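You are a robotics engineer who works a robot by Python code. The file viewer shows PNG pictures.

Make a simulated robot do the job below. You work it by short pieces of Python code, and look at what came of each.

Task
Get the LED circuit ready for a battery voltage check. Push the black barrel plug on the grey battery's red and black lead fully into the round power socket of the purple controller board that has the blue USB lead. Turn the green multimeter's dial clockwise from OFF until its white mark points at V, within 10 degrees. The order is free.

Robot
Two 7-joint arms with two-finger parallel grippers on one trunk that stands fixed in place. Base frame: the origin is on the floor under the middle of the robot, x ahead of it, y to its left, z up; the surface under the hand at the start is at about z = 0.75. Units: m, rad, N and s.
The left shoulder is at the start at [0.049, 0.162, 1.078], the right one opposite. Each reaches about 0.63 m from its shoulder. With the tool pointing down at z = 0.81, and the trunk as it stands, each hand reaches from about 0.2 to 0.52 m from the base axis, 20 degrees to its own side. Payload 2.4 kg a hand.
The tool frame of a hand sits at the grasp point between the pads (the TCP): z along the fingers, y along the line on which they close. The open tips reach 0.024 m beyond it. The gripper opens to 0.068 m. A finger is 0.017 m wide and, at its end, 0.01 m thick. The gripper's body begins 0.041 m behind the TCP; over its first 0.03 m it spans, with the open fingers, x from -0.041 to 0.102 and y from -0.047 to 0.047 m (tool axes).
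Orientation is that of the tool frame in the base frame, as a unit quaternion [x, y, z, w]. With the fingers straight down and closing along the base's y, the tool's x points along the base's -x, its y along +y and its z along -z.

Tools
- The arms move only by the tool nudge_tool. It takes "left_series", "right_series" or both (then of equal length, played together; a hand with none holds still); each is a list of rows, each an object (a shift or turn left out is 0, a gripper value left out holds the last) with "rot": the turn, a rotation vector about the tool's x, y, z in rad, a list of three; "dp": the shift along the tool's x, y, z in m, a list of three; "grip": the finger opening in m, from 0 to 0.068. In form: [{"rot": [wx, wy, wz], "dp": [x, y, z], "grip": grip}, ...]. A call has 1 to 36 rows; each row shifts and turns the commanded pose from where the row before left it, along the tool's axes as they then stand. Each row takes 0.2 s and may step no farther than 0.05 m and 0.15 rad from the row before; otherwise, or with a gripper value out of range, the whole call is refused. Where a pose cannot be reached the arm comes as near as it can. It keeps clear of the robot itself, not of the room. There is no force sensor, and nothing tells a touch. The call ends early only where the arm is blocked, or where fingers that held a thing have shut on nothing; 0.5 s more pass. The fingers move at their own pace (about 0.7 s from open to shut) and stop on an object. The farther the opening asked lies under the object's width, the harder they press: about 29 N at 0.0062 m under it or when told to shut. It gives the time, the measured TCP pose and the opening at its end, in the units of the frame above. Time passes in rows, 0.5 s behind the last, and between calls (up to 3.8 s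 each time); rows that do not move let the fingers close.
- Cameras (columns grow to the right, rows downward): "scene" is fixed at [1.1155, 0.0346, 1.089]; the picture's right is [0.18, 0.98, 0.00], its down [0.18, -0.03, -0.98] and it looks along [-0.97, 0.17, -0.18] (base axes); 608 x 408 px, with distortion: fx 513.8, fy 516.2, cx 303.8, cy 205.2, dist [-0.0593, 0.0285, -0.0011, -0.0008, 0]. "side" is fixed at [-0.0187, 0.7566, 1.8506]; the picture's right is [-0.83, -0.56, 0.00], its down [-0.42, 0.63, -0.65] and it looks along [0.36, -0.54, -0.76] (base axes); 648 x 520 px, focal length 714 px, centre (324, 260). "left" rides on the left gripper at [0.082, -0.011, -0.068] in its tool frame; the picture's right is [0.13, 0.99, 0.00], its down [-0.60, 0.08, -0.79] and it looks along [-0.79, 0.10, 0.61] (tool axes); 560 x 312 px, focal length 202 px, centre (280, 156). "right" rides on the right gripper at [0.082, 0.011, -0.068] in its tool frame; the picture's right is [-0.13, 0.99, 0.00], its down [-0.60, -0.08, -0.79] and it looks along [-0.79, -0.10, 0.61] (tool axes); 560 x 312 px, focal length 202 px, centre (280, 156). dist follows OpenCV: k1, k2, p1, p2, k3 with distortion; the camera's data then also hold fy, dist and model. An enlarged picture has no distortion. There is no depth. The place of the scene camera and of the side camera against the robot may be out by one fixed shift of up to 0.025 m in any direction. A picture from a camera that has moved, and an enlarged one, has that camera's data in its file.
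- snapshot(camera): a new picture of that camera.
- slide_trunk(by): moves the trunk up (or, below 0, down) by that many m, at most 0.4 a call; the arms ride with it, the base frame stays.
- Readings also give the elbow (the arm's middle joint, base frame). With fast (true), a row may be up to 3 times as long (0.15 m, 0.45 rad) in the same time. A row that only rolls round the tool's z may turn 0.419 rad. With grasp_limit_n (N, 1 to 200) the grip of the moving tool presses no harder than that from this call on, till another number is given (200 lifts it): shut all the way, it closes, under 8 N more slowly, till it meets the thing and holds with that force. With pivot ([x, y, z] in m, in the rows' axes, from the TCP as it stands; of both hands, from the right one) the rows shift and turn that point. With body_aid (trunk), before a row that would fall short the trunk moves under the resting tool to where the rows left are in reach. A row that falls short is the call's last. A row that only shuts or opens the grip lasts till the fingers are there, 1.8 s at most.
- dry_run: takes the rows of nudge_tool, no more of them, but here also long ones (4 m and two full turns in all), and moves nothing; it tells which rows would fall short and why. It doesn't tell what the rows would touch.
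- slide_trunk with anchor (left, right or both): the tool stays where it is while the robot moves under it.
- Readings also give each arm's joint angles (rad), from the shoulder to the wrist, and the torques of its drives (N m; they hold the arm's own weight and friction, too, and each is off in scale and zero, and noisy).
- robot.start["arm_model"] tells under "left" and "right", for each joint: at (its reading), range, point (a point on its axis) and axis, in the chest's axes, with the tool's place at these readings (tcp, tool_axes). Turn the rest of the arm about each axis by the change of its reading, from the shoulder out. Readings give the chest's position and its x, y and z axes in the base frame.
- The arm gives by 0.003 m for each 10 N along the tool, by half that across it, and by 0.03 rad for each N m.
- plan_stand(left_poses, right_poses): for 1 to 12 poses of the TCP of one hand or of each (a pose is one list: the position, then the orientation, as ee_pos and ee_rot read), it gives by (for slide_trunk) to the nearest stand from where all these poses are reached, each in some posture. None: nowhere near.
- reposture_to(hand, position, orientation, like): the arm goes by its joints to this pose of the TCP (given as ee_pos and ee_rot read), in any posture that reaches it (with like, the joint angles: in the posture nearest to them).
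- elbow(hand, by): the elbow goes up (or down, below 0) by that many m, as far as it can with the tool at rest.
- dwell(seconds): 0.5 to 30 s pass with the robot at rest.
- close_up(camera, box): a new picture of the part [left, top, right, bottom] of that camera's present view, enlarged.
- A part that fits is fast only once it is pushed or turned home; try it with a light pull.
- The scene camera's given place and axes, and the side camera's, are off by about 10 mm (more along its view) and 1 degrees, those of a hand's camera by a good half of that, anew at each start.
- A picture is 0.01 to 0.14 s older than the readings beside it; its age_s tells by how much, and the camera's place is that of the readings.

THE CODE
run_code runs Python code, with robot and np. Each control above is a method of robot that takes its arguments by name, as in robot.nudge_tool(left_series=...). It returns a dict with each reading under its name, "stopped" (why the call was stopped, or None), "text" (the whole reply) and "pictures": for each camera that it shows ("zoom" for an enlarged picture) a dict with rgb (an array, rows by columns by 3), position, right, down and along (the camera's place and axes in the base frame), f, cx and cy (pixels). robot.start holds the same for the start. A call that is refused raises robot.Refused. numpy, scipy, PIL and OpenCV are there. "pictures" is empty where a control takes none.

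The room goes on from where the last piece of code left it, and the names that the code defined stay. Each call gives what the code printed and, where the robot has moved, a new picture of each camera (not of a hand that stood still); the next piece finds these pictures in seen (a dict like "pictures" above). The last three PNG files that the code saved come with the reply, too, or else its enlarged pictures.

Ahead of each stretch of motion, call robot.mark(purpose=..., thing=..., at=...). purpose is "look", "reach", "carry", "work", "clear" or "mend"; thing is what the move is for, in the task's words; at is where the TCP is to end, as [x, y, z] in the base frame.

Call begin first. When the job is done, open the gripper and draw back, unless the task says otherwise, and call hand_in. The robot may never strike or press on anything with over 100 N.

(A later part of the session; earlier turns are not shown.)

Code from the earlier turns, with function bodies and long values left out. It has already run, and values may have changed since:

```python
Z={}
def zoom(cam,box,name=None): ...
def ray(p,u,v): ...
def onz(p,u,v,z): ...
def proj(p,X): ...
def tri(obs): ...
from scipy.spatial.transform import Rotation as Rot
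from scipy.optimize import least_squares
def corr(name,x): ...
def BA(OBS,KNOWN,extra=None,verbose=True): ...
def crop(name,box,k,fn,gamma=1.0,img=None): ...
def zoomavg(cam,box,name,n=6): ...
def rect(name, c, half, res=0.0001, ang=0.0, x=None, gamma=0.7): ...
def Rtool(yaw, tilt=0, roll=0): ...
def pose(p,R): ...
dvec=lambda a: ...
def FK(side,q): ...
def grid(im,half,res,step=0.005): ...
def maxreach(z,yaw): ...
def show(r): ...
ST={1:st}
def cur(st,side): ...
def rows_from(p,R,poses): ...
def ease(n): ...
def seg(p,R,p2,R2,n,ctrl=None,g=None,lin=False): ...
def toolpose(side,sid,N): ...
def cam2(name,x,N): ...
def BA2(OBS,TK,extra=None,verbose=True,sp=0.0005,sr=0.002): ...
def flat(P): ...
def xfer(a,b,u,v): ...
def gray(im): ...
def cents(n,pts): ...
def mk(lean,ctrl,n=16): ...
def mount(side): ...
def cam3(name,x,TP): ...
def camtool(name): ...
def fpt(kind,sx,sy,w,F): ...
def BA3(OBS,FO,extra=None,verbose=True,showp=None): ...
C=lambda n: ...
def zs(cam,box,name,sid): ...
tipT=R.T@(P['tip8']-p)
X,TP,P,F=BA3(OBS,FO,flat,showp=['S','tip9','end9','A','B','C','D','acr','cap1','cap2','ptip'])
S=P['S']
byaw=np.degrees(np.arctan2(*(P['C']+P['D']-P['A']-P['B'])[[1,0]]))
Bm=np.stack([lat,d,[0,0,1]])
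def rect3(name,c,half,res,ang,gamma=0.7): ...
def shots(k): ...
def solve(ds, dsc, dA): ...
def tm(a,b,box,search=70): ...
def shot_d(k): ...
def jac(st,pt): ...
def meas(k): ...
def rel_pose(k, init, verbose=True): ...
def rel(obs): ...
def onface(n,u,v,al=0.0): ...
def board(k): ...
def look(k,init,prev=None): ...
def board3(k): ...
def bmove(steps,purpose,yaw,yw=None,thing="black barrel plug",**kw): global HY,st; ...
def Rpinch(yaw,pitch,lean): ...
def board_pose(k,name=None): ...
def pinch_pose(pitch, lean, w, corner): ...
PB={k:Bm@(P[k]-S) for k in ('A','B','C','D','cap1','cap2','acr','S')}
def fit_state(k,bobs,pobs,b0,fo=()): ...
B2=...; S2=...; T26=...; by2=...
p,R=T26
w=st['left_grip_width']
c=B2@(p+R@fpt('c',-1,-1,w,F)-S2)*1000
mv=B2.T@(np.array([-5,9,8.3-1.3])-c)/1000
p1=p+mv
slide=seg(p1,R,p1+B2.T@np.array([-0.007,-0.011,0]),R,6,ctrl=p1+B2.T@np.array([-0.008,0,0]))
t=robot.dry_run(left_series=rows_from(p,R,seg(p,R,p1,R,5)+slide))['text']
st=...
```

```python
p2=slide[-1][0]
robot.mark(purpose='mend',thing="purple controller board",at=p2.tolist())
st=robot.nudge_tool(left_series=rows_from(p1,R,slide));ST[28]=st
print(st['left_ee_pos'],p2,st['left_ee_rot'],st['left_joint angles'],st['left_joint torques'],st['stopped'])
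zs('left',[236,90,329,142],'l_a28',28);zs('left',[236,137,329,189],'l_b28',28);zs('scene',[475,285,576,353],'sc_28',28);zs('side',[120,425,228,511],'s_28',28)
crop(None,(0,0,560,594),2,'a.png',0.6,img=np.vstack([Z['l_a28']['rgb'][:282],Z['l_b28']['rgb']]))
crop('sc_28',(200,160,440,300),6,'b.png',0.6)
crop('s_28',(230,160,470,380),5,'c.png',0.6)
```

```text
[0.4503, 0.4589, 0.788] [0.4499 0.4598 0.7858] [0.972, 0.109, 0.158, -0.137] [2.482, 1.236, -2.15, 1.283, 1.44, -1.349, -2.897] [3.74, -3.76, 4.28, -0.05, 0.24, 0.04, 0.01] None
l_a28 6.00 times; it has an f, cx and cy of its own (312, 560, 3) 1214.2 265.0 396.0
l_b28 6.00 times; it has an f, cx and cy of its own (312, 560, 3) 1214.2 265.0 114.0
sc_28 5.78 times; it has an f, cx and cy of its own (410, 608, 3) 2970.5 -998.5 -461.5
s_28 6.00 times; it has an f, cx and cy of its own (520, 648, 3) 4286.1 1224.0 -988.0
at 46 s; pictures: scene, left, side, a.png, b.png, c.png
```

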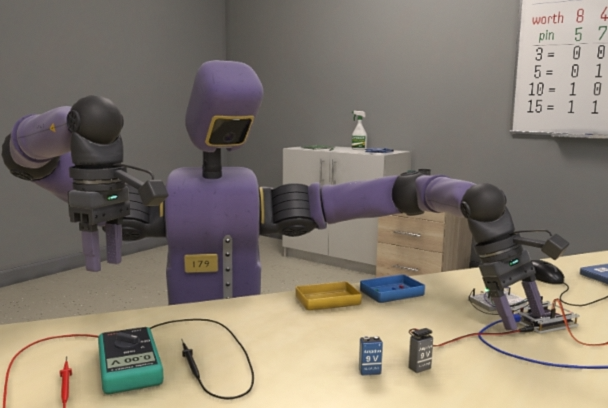

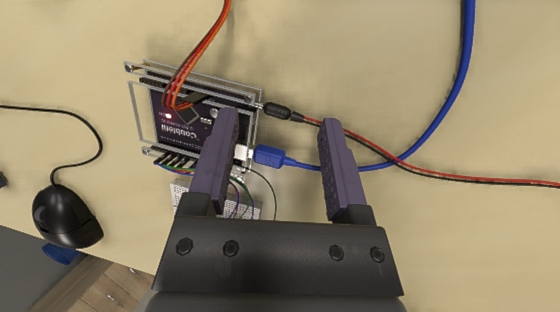

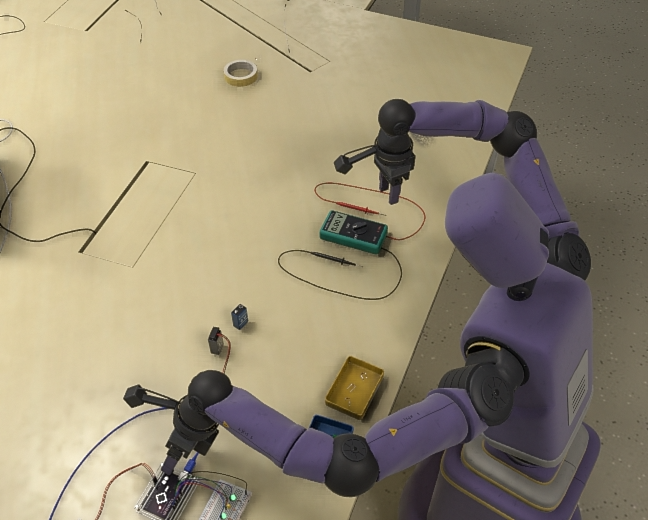

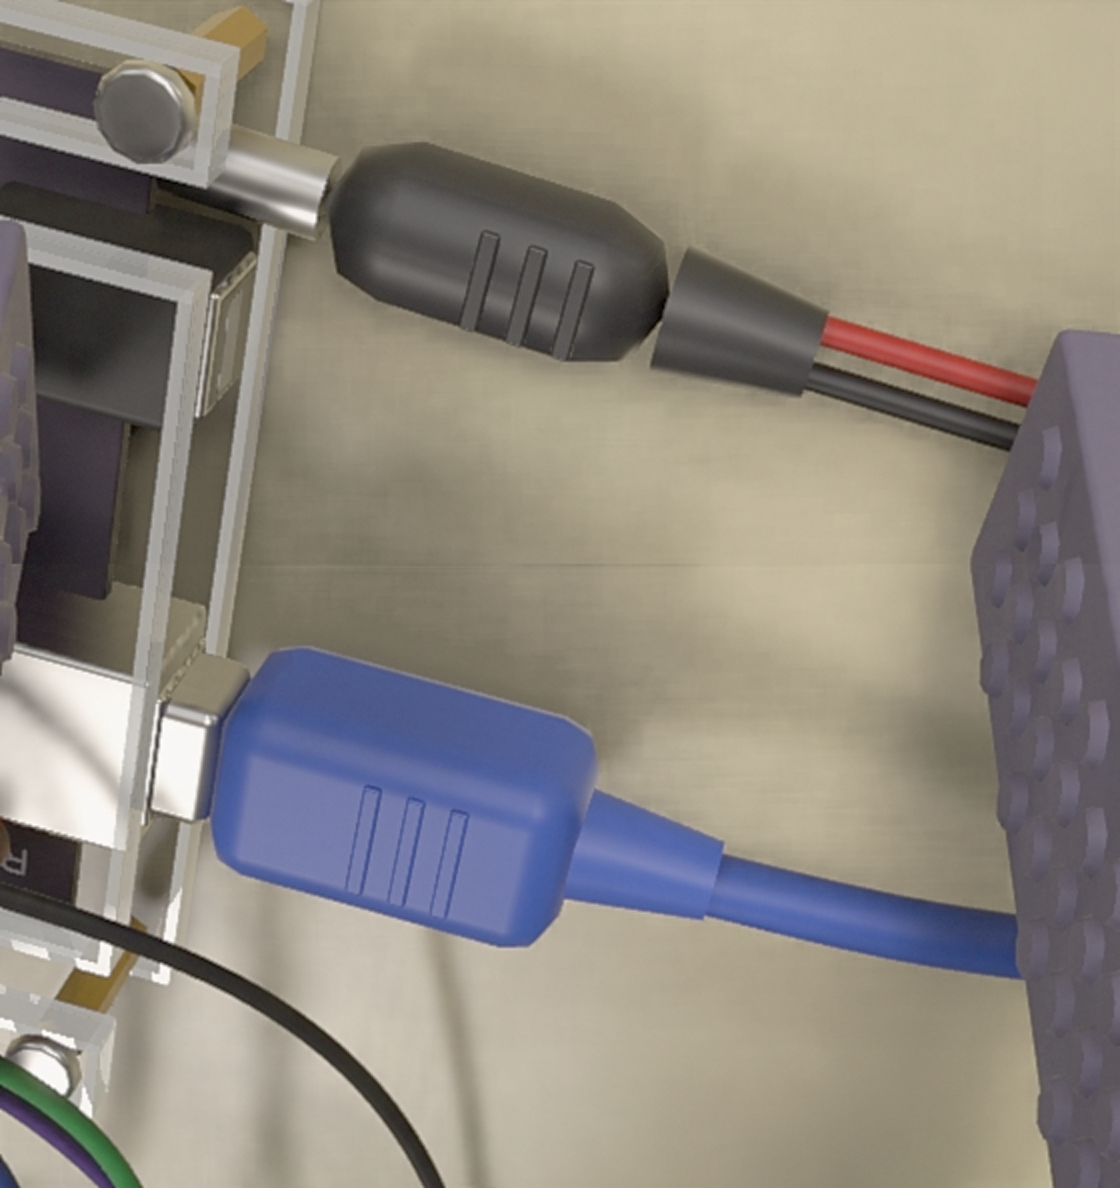

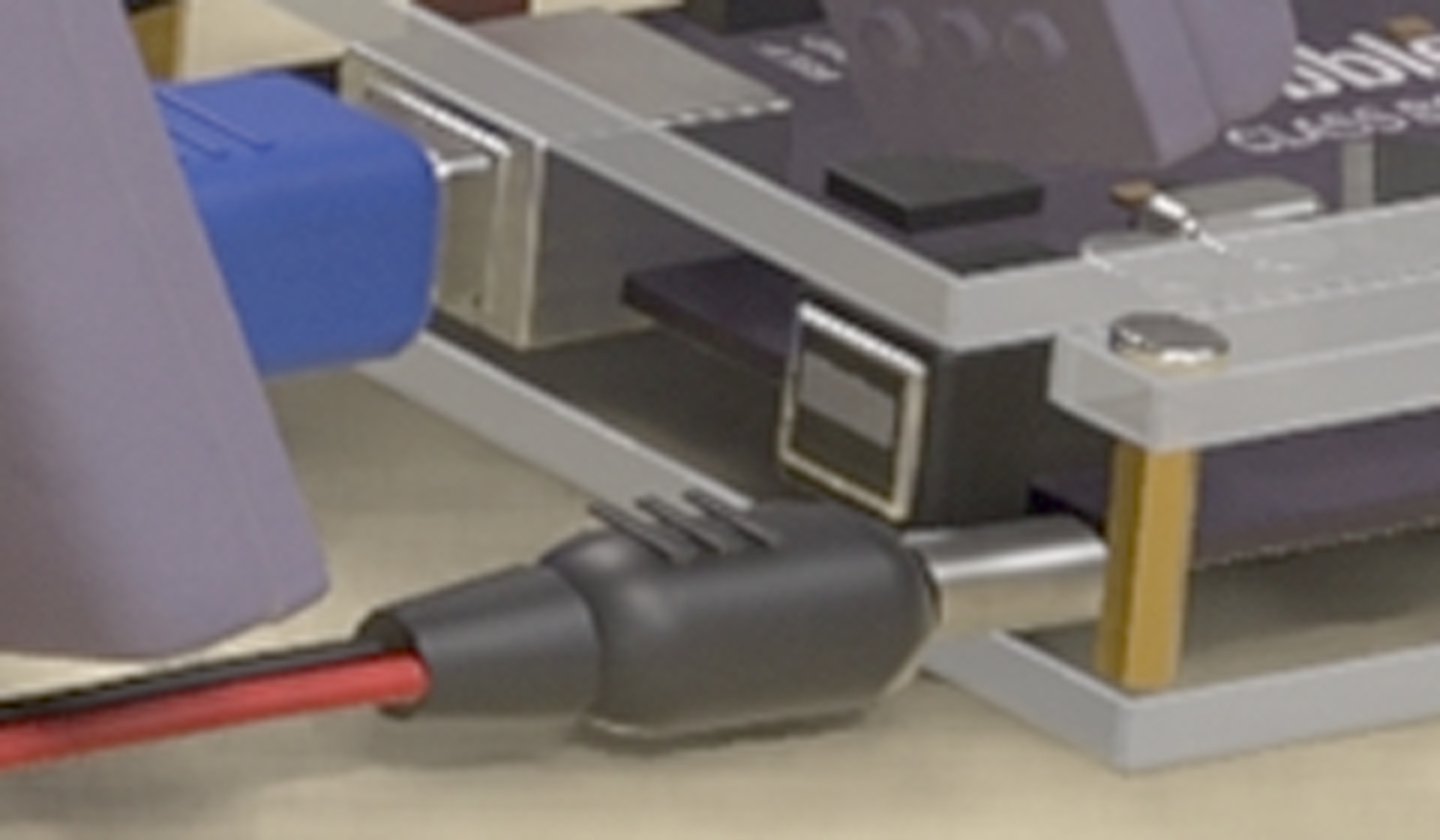

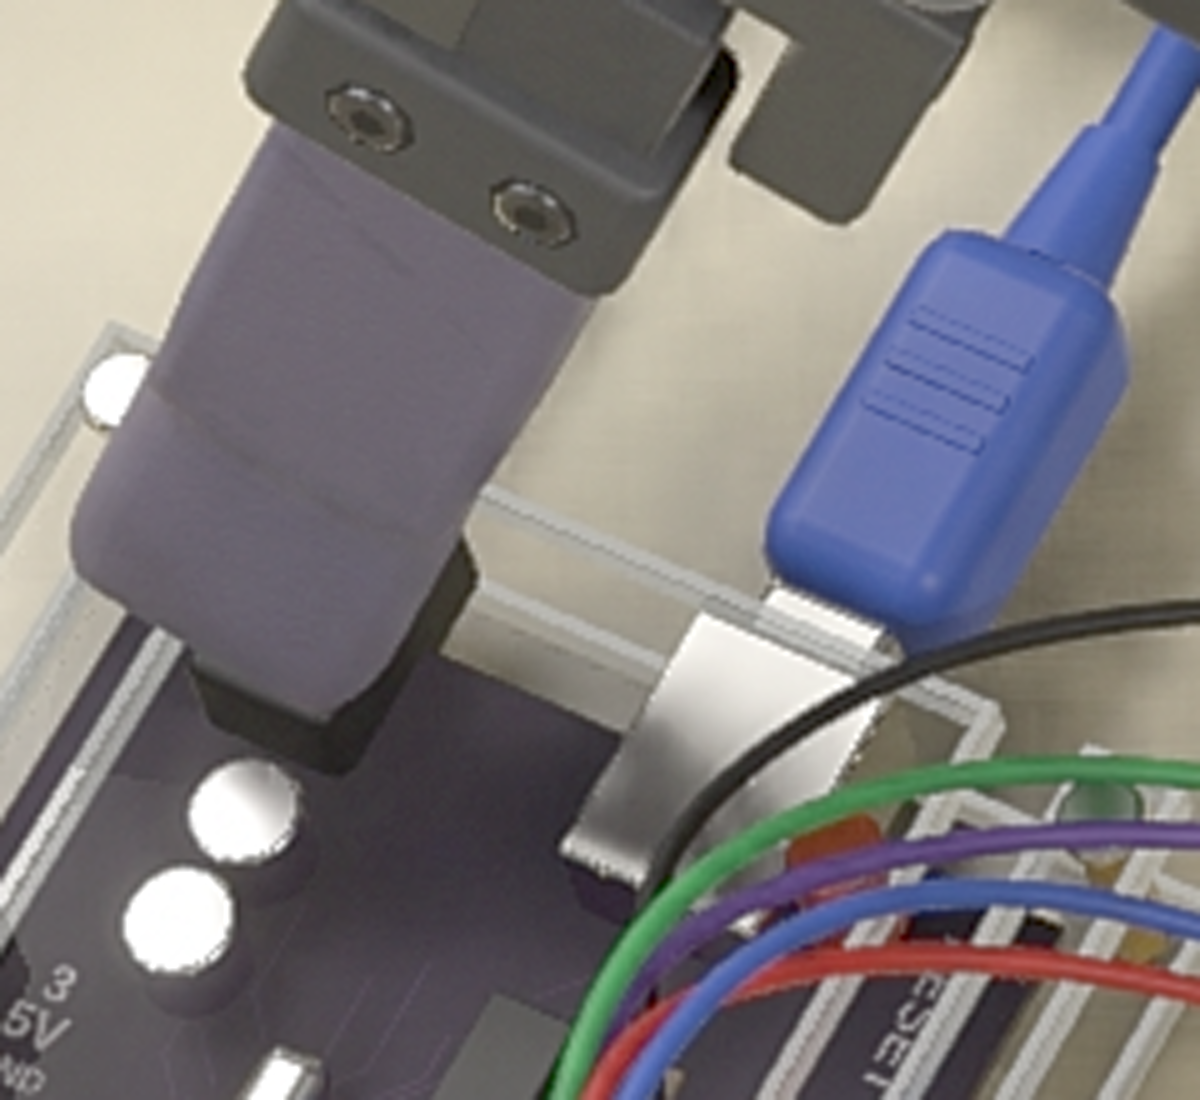

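```python
S2,by2,B2,T28,pts=fit_state(28,[('S','sc_28',341.3,228.6),('acr','sc_28',358.8,206.2),('A','sc_28',394.2,215.1),('cap1','s_28',278.6,321.8),('cap2','s_28',265.2,343.6),('A','s_28',254,237.8),('A','l_a28',69.8,56.3),('B','l_b28',20.8,253.8),('acr','l_a28',98.3,143.3)],
 {'root':[('l_a28',164,99.3),('sc_28',351.6,257.9)],'end':[('l_a28',407.5,177.3),('sc_28',265.1,269.9)]},(S2,by2))
ax=pts['root']-pts['end'];py2=by2-np.degrees(np.arctan2(ax[0],ax[1]));print('plug yaw',py2,by2)
root=S2+B2.T@pts['root']/1000
Rg=Rtool(py2,35);Tg=root-dvec(py2)*0.0085;Tg[2]=0.7559;tgr=Tg-Rg[:,2]*0.024
pc,Rc=p2.copy(),T26[1]      # commanded pose
pre=tgr+[0,0,0.013];up=pc+[0,0,0.012]
path=seg(pc,Rc,up,Rc,2,lin=True)+[(q,Q,0.018) for q,Q,g in seg(up,Rc,pre,Rg,14,ctrl=(up+pre)/2+[0,0,0.02])]
for (q,Q,g),w_ in zip(path[1::2],[0.047]+[0.018]*7): print([(B2@(q+Q@np.array([-0.008,y_*(w_/2+0.011),0.024])-S2)*1000).round(0) for y_ in (-1,1)])
t=robot.dry_run(left_series=rows_from(pc,Rc,path+[(tgr,Rg)]))['text'];print(t)
if 'every row' in t:
    robot.mark(purpose='mend',thing="black barrel plug",at=pre.tolist())
    st=robot.nudge_tool(left_series=rows_from(pc,Rc,path));ST[29]=st
    print(st['left_ee_pos'],pre,st['left_ee_rot'],st['left_grip_width'],st['left_joint angles'],st['left_joint torques'],st['stopped'])
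    shots(29);zs('left',[226,78,319,130],'l_d29',29);zs('left',[226,110,319,162],'l_e29',29)
    crop(None,(0,0,560,504),2,'a.png',0.6,img=np.vstack([Z['l_d29']['rgb'][:192],Z['l_e29']['rgb']]))
```

```text
cost 20.6 socket [0.4499 0.4828 0.7599] [-8.61  2.56  0.  ] turned -0.59 tcp [0.4494 0.4596 0.787 ] {'root': array([ 6.7191, -2.8604, -4.7832]), 'end': array([  5.1374, -29.7199,  -4.8746])}
plug yaw 97.62673724801205 100.99687236965
[array([-6., 17., 21.]), array([ -1., -50.,   6.])]
[array([-7.,  2., 20.]), array([  1., -36.,  12.])]
[array([-10.,   1.,  23.]), array([  7., -35.,  14.])]
[array([-12.,  -2.,  23.]), array([ 13., -33.,  16.])]
[array([-14.,  -6.,  21.]), array([ 18., -29.,  15.])]
[array([-15., -10.,  16.]), array([ 22., -25.,  12.])]
[array([-15., -14.,  10.]), array([ 25., -22.,   8.])]
[array([-14., -17.,   4.]), array([ 26., -19.,   4.])]
every row is in reach
[0.461, 0.4566, 0.7884] [0.46   0.4592 0.7886] [0.63, 0.718, 0.197, -0.223] 0.0179 [2.248, 0.915, -2.075, 0.977, 1.269, -1.623, -1.447] [6.31, -1.96, 3.72, -0.68, -0.56, -0.06, -0.06] None
l_d29 6.00 times; it has an f, cx and cy of its own (312, 560, 3) 1214.2 325.0 468.0
l_e29 6.00 times; it has an f, cx and cy of its own (312, 560, 3) 1214.2 325.0 276.0
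at 50 s; pictures: scene, left, side, b.png, c.png, a.png
```

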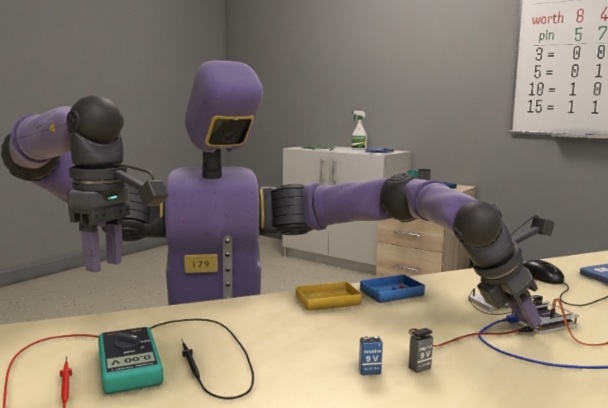

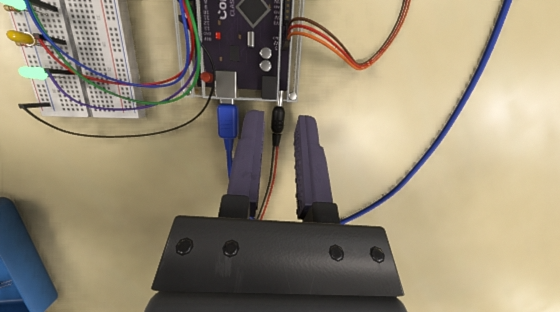

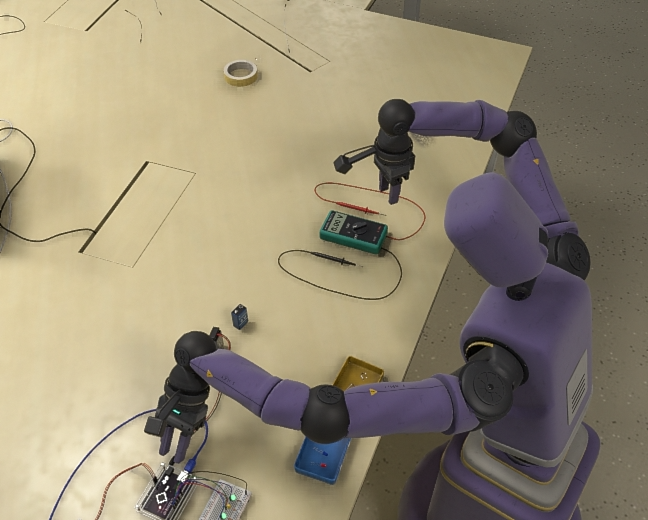

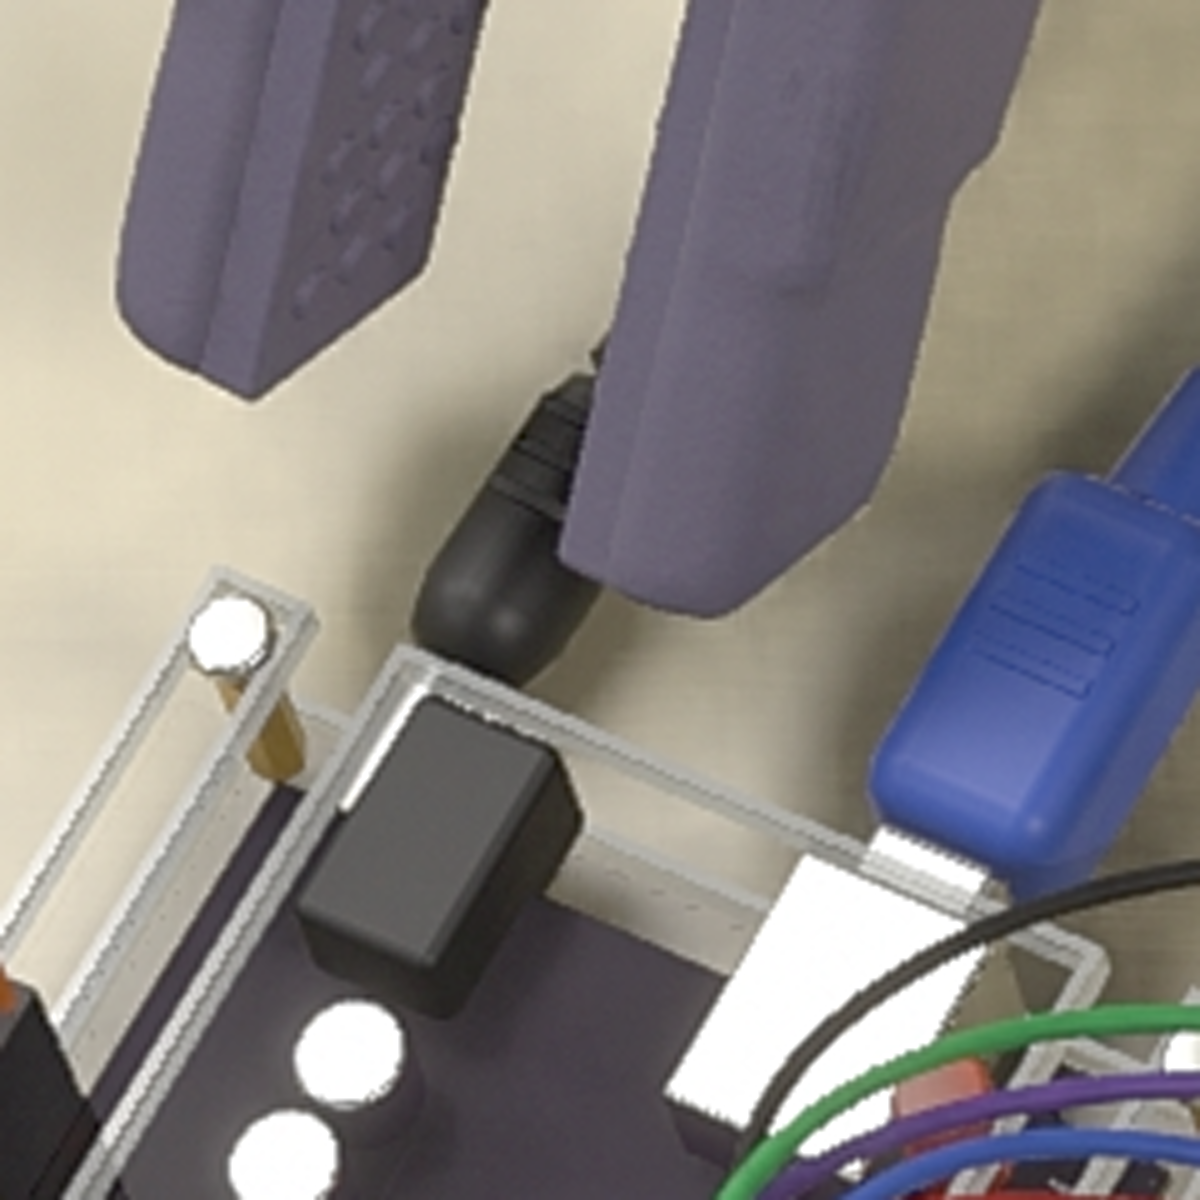

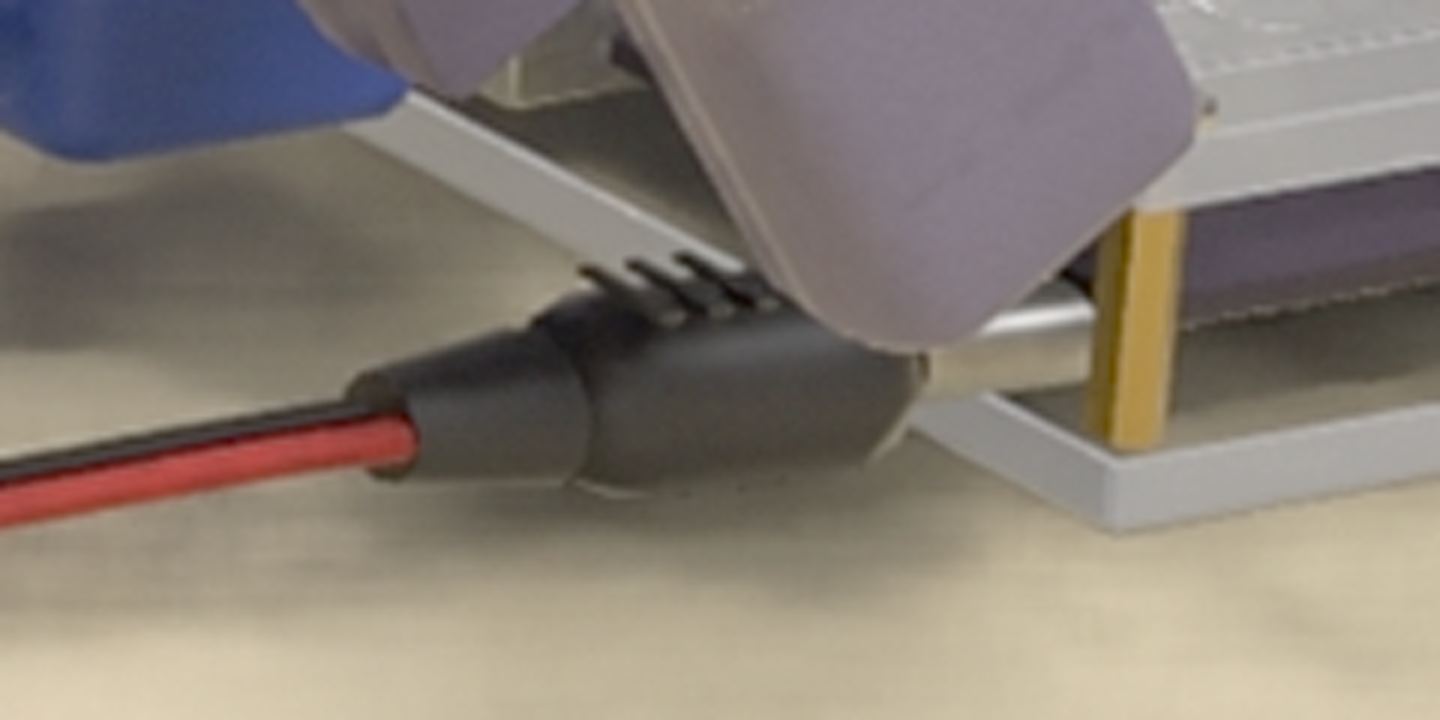

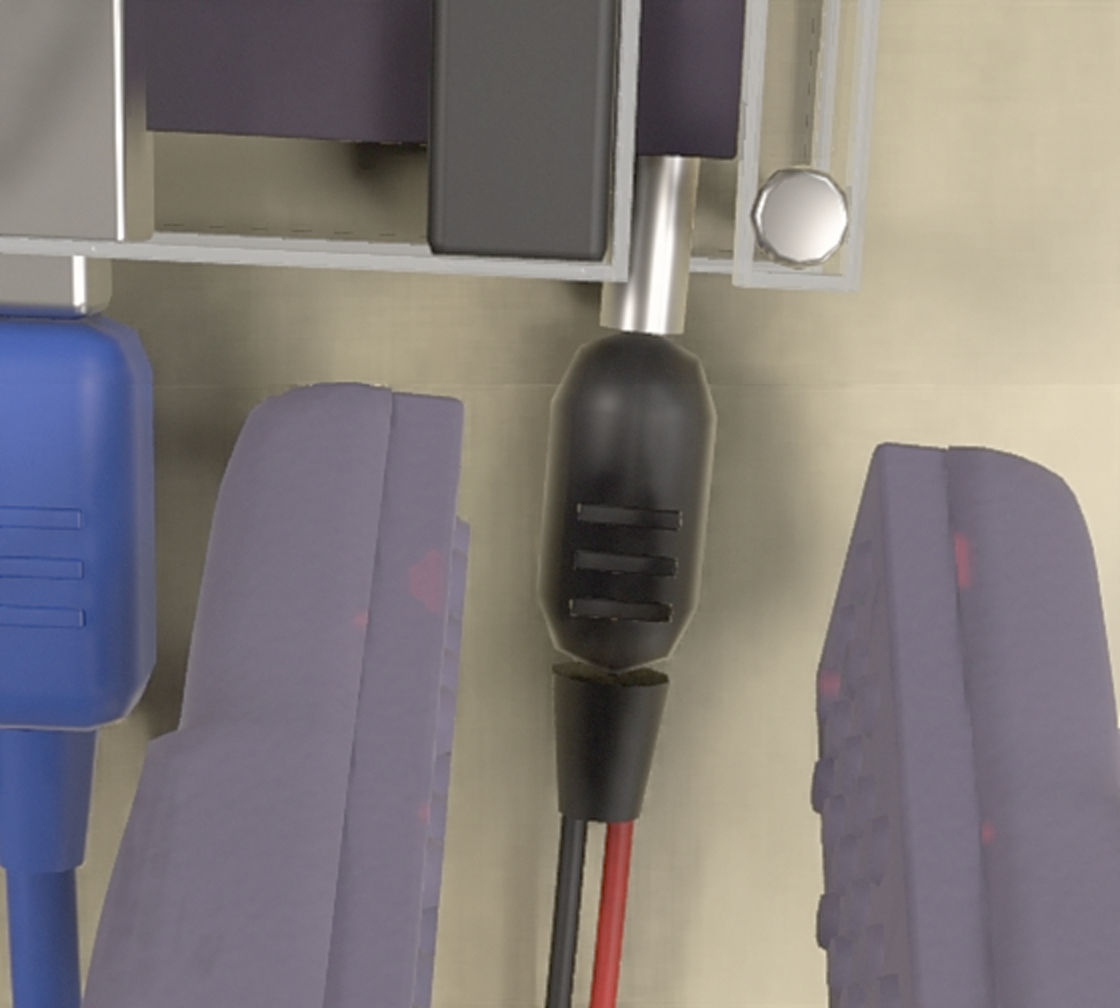

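```python
S2,by2,B2,T29,pts=fit_state(29,[('A','s_29',255.4,236.6),('cap1','s_29',279.4,319.8),('cap2','s_29',266.2,342),('acr','s_29',289.4,238.2),('A','l_d29',401.3,107.8),('acr','l_d29',314.3,139.8)],
 {'root':[('l_d29',320.8,164.8),('sc_29',349.9,258.1)],'end':[('l_e29',299.3,215.5),('sc_29',263.1,270.2)]},(S2,by2),
 fo=[('s_29',260.2,190.2,1,1),('s_29',294.6,164.6,-1,1),('s_29',321.2,221.6,1,-1)])
ax=pts['root']-pts['end'];py2=by2-np.degrees(np.arctan2(ax[0],ax[1]));print('plug yaw',py2,by2)
root=S2+B2.T@pts['root']/1000
p,R=T29;Tg=root-dvec(py2)*0.0085;Tg[2]=0.7562;tgr=Tg-R[:,2]*0.024
print(B2@(tgr-p)*1000)
if np.linalg.norm((tgr-p)[:2])<0.004 and -0.0145<(tgr-p)[2]<-0.011:
    robot.mark(purpose='mend',thing="black barrel plug",at=tgr.tolist())
    st=robot.nudge_tool(left_series=rows_from(p,R,seg(p,R,tgr,R,4)+[(tgr,R),(tgr,R,0.0)]));ST[30]=st
    print(st['left_ee_pos'],tgr,st['left_ee_rot'],st['left_grip_width'],st['left_joint torques'],st['stopped'])
    shots(30);zs('left',[226,78,319,130],'l_d30',30);zs('left',[226,110,319,162],'l_e30',30)
    crop(None,(0,0,560,504),2,'a.png',0.6,img=np.vstack([Z['l_d30']['rgb'][:192],Z['l_e30']['rgb']]))
```

```text
cost 6.0 socket [0.4499 0.4824 0.7599] [-8.7   2.16  0.  ] turned -0.94 tcp [0.4608 0.4579 0.7885] {'root': array([ 6.9097, -3.1162, -4.7446]), 'end': array([  5.752 , -30.1859,  -4.7184])}
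plug yaw 98.20031342876462 100.64920936488285
[ -0.5047   0.8126 -12.5571]
[0.4607, 0.4583, 0.7745] [0.4601 0.4586 0.7759] [0.629, 0.716, 0.2, -0.227] 0.0081 [6.07, -2.2, 3.71, -1.09, -0.52, -0.12, -0.04] None
l_d30 6.00 times; it has an f, cx and cy of its own (312, 560, 3) 1214.2 325.0 468.0
l_e30 6.00 times; it has an f, cx and cy of its own (312, 560, 3) 1214.2 325.0 276.0
at 51 s; pictures: scene, left, side, b.png, c.png, a.png
```

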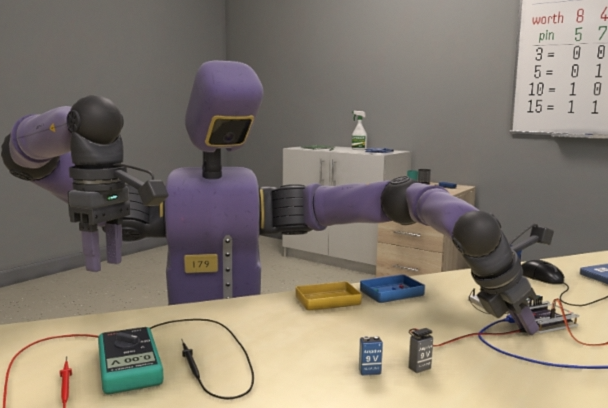

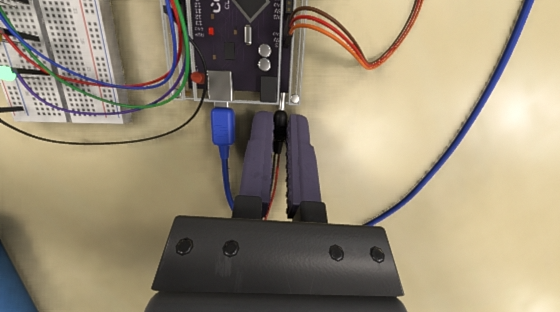

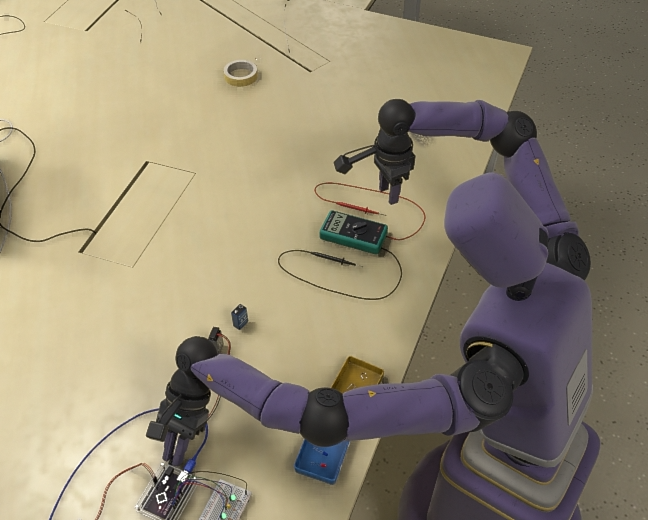

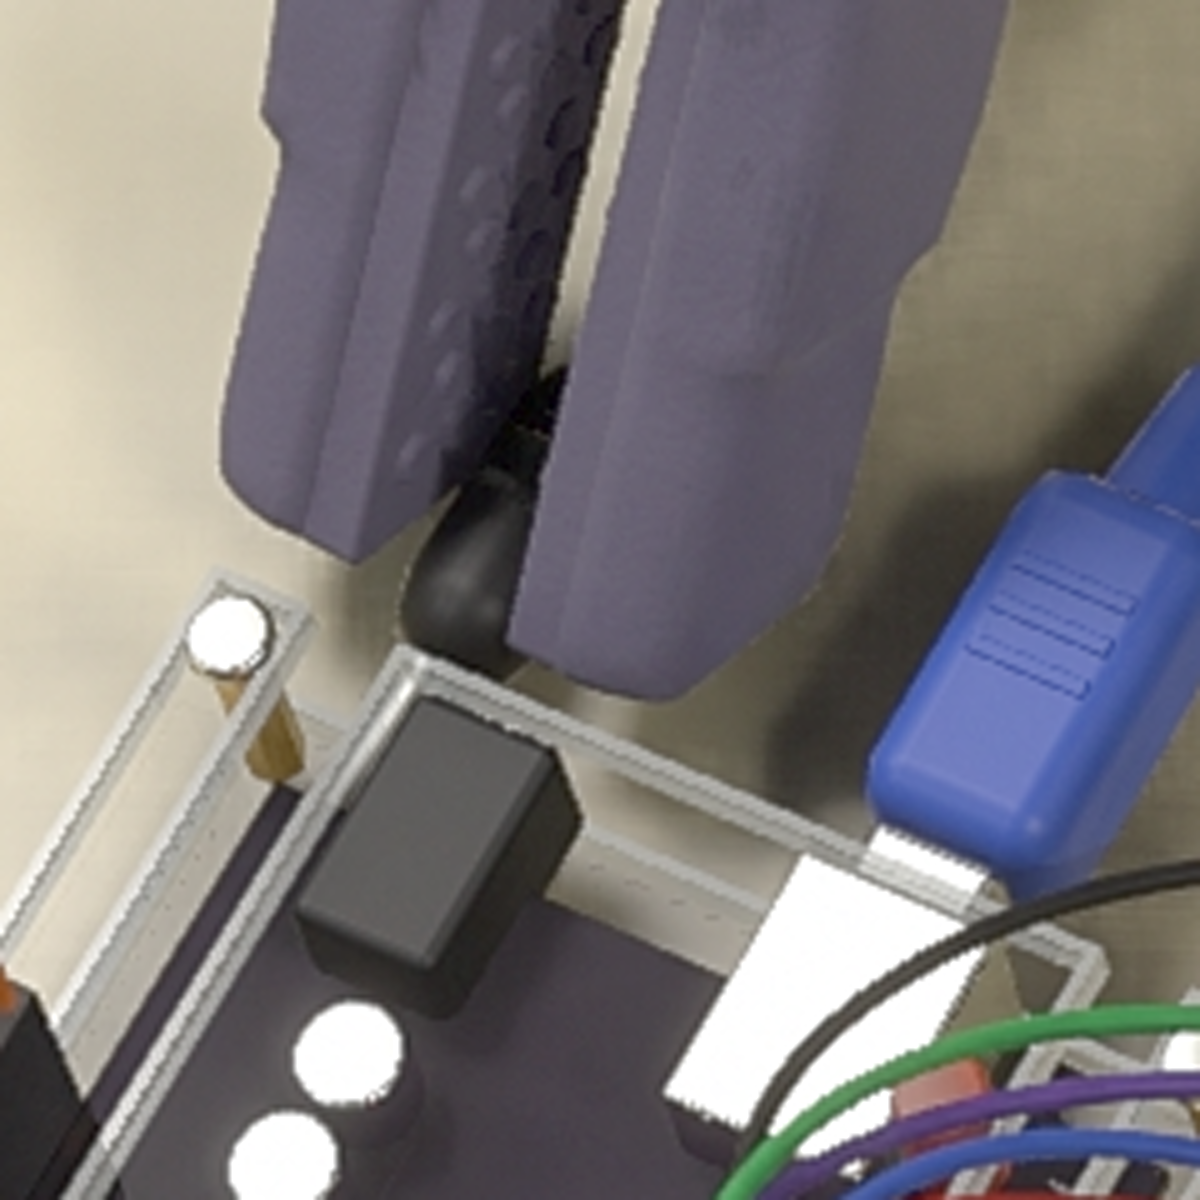

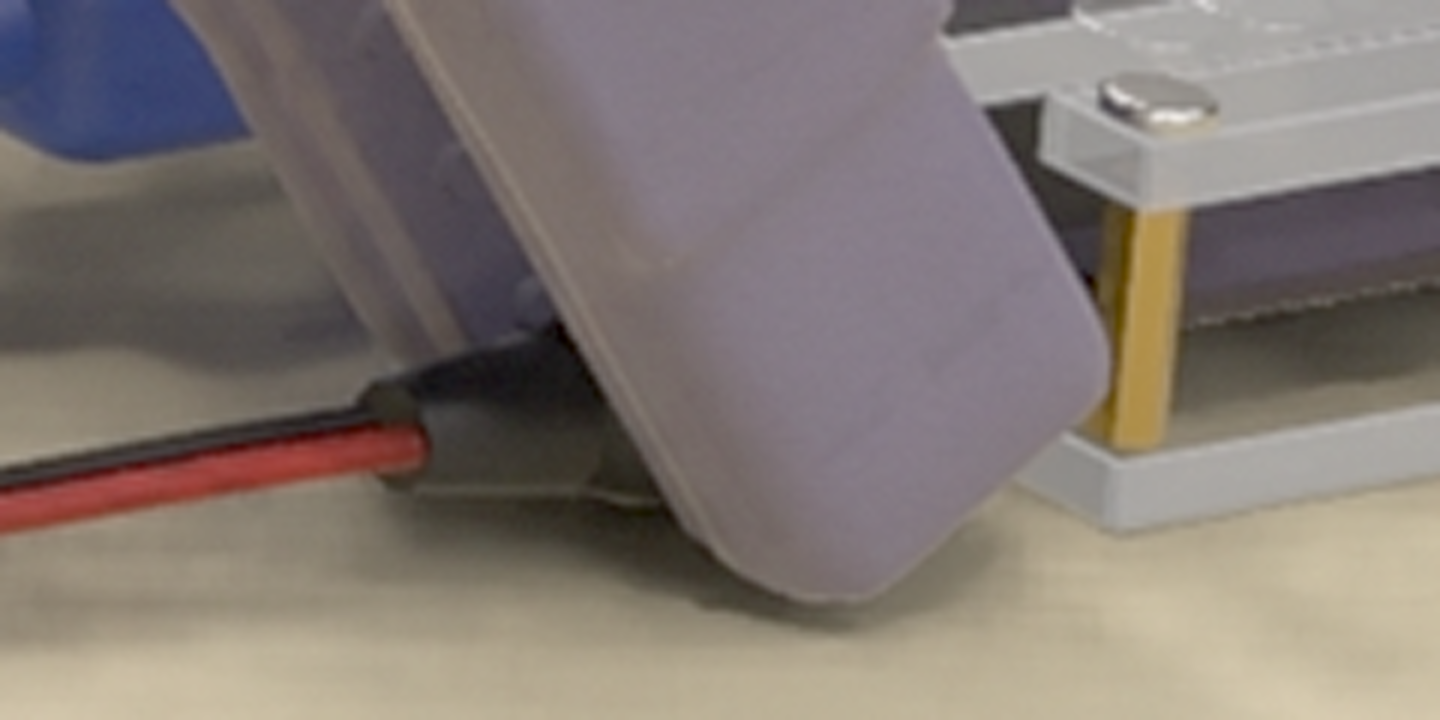

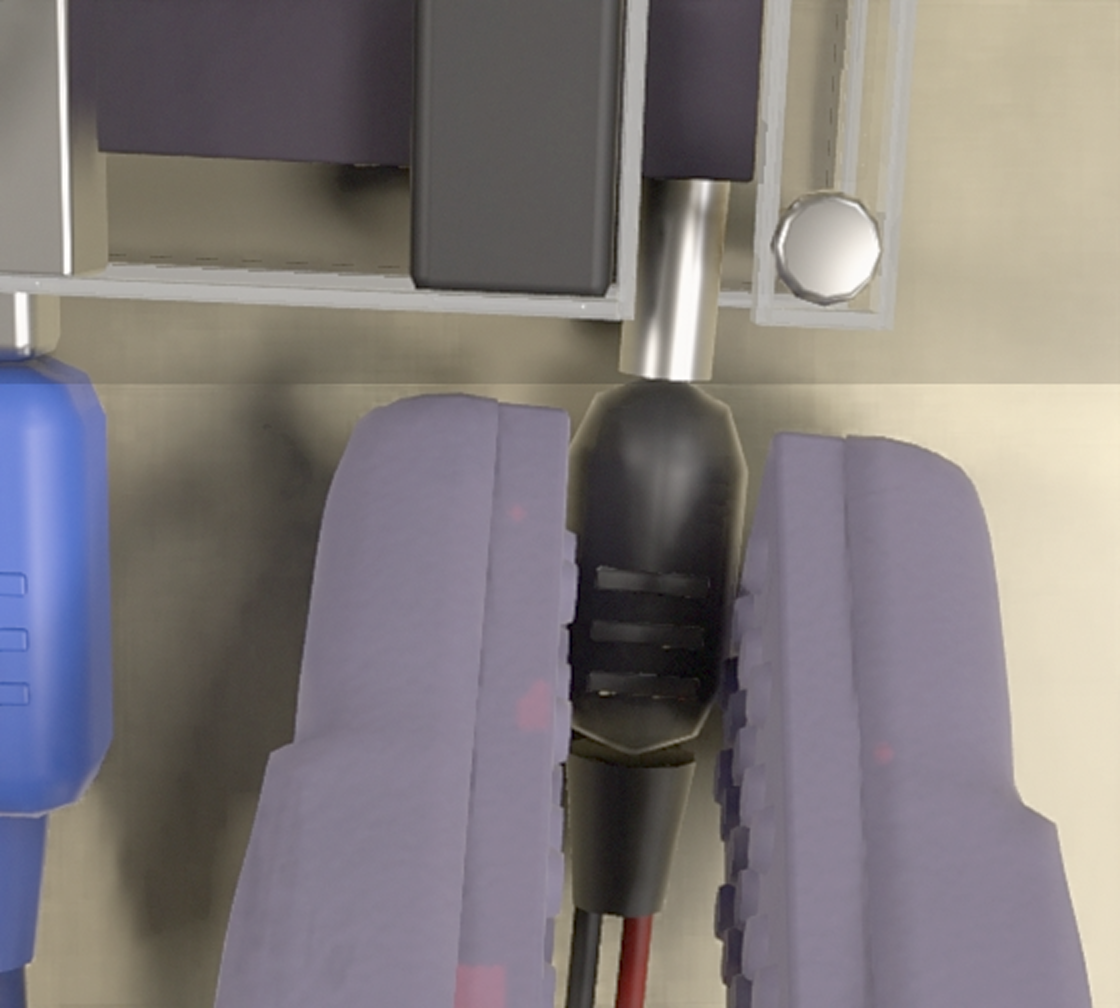

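```python
S2,by2,B2,T30,pts=fit_state(30,[('A','s_30',255.2,236.6),('cap1','s_30',279.2,320),('cap2','s_30',266,342.2),('A','sc_30',392.6,215.1),('A','l_d30',414.8,123.3),('acr','l_d30',316.8,159.8)],
 {'end':[('l_e30',308.5,262.8),('sc_30',264.9,272.1)]},(S2,by2),fo=[('s_30',280.8,222.8,1,1),('s_30',310.8,237.8,1,-1)])
p,R=T30;end=S2+B2.T@pts['end']/1000;root=onz(cam3('l_d30',X,{('left',30):T30}),332.5,187.8,end[2]);ax=(root-end)/np.linalg.norm(root-end)
tipT2=R.T@(root+ax*0.011-p);py2=np.degrees(np.arctan2(ax[1],ax[0]));print(tipT2,tipT,py2,by2,B2@(root-S2)*1000)
R2=Rot.from_rotvec([0,0,np.radians(by2-py2)]).as_matrix()@R
tip0=root+ax*0.011;goal=S2+B2.T@np.array([0,-0.0035,0]);c1=tip0+B2.T@np.array([0,-0.012,0.001]);c2=goal+B2.T@np.array([0.004,-0.004,0])
path=[]
for s in ease(7):
    Q=Rot.from_rotvec([0,0,np.radians(by2-py2)*s]).as_matrix()@R;path.append(((1-s)**3*tip0+3*s*(1-s)**2*c1+3*s*s*(1-s)*c2+s**3*goal-Q@tipT2,Q))
print([(B2@(q+Q@tipT2-S2)*1000).round(1) for q,Q in path])
robot.mark(purpose='carry',thing="black barrel plug",at=path[-1][0].tolist())
st=robot.nudge_tool(left_series=rows_from(p,R,path));ST[31]=st
print(st['left_ee_pos'],path[-1][0],st['left_ee_rot'],st['left_grip_width'],st['left_joint torques'],st['stopped'])
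shots(31);zs('left',[226,74,319,126],'l_d31',31);zs('left',[226,110,319,162],'l_e31',31)
crop(None,(0,0,560,528),2,'a.png',0.6,img=np.vstack([Z['l_d31']['rgb'][:216],Z['l_e31']['rgb']]));crop('sc_31',(170,190,410,310),6,'c.png',0.6)
```

```text
cost 3.7 socket [0.4498 0.4823 0.7599] [-8.72  2.12  0.  ] turned -1.03 tcp [0.461  0.4588 0.7748] {'end': array([  6.667 , -30.4476,  -4.803 ])}
[ 0.0155 -0.0004  0.0351] [ 0.0156 -0.0004  0.0358] 98.35861129241056 100.55921432613049 [ 7.7112 -3.2736 -4.803 ]
[array([ 8. ,  4.4, -4.4]), array([ 7.5,  0.5, -3.7]), array([ 6.3, -2.7, -2.6]), array([ 4.7, -4.7, -1.5]), array([ 2.9, -5.1, -0.6]), array([ 1.2, -4.5, -0.1]), array([-0. , -3.5,  0. ])]
[0.4539, 0.4481, 0.7812] [0.4563 0.4465 0.7796] [0.617, 0.727, 0.194, -0.23] 0.0081 [5.97, -2.77, 3.94, -1.2, -0.58, -0.11, -0.06] None
l_d31 6.00 times; it has an f, cx and cy of its own (312, 560, 3) 1214.2 325.0 492.0
l_e31 6.00 times; it has an f, cx and cy of its own (312, 560, 3) 1214.2 325.0 276.0
at 53 s; pictures: scene, left, side, b.png, a.png, c.png
```

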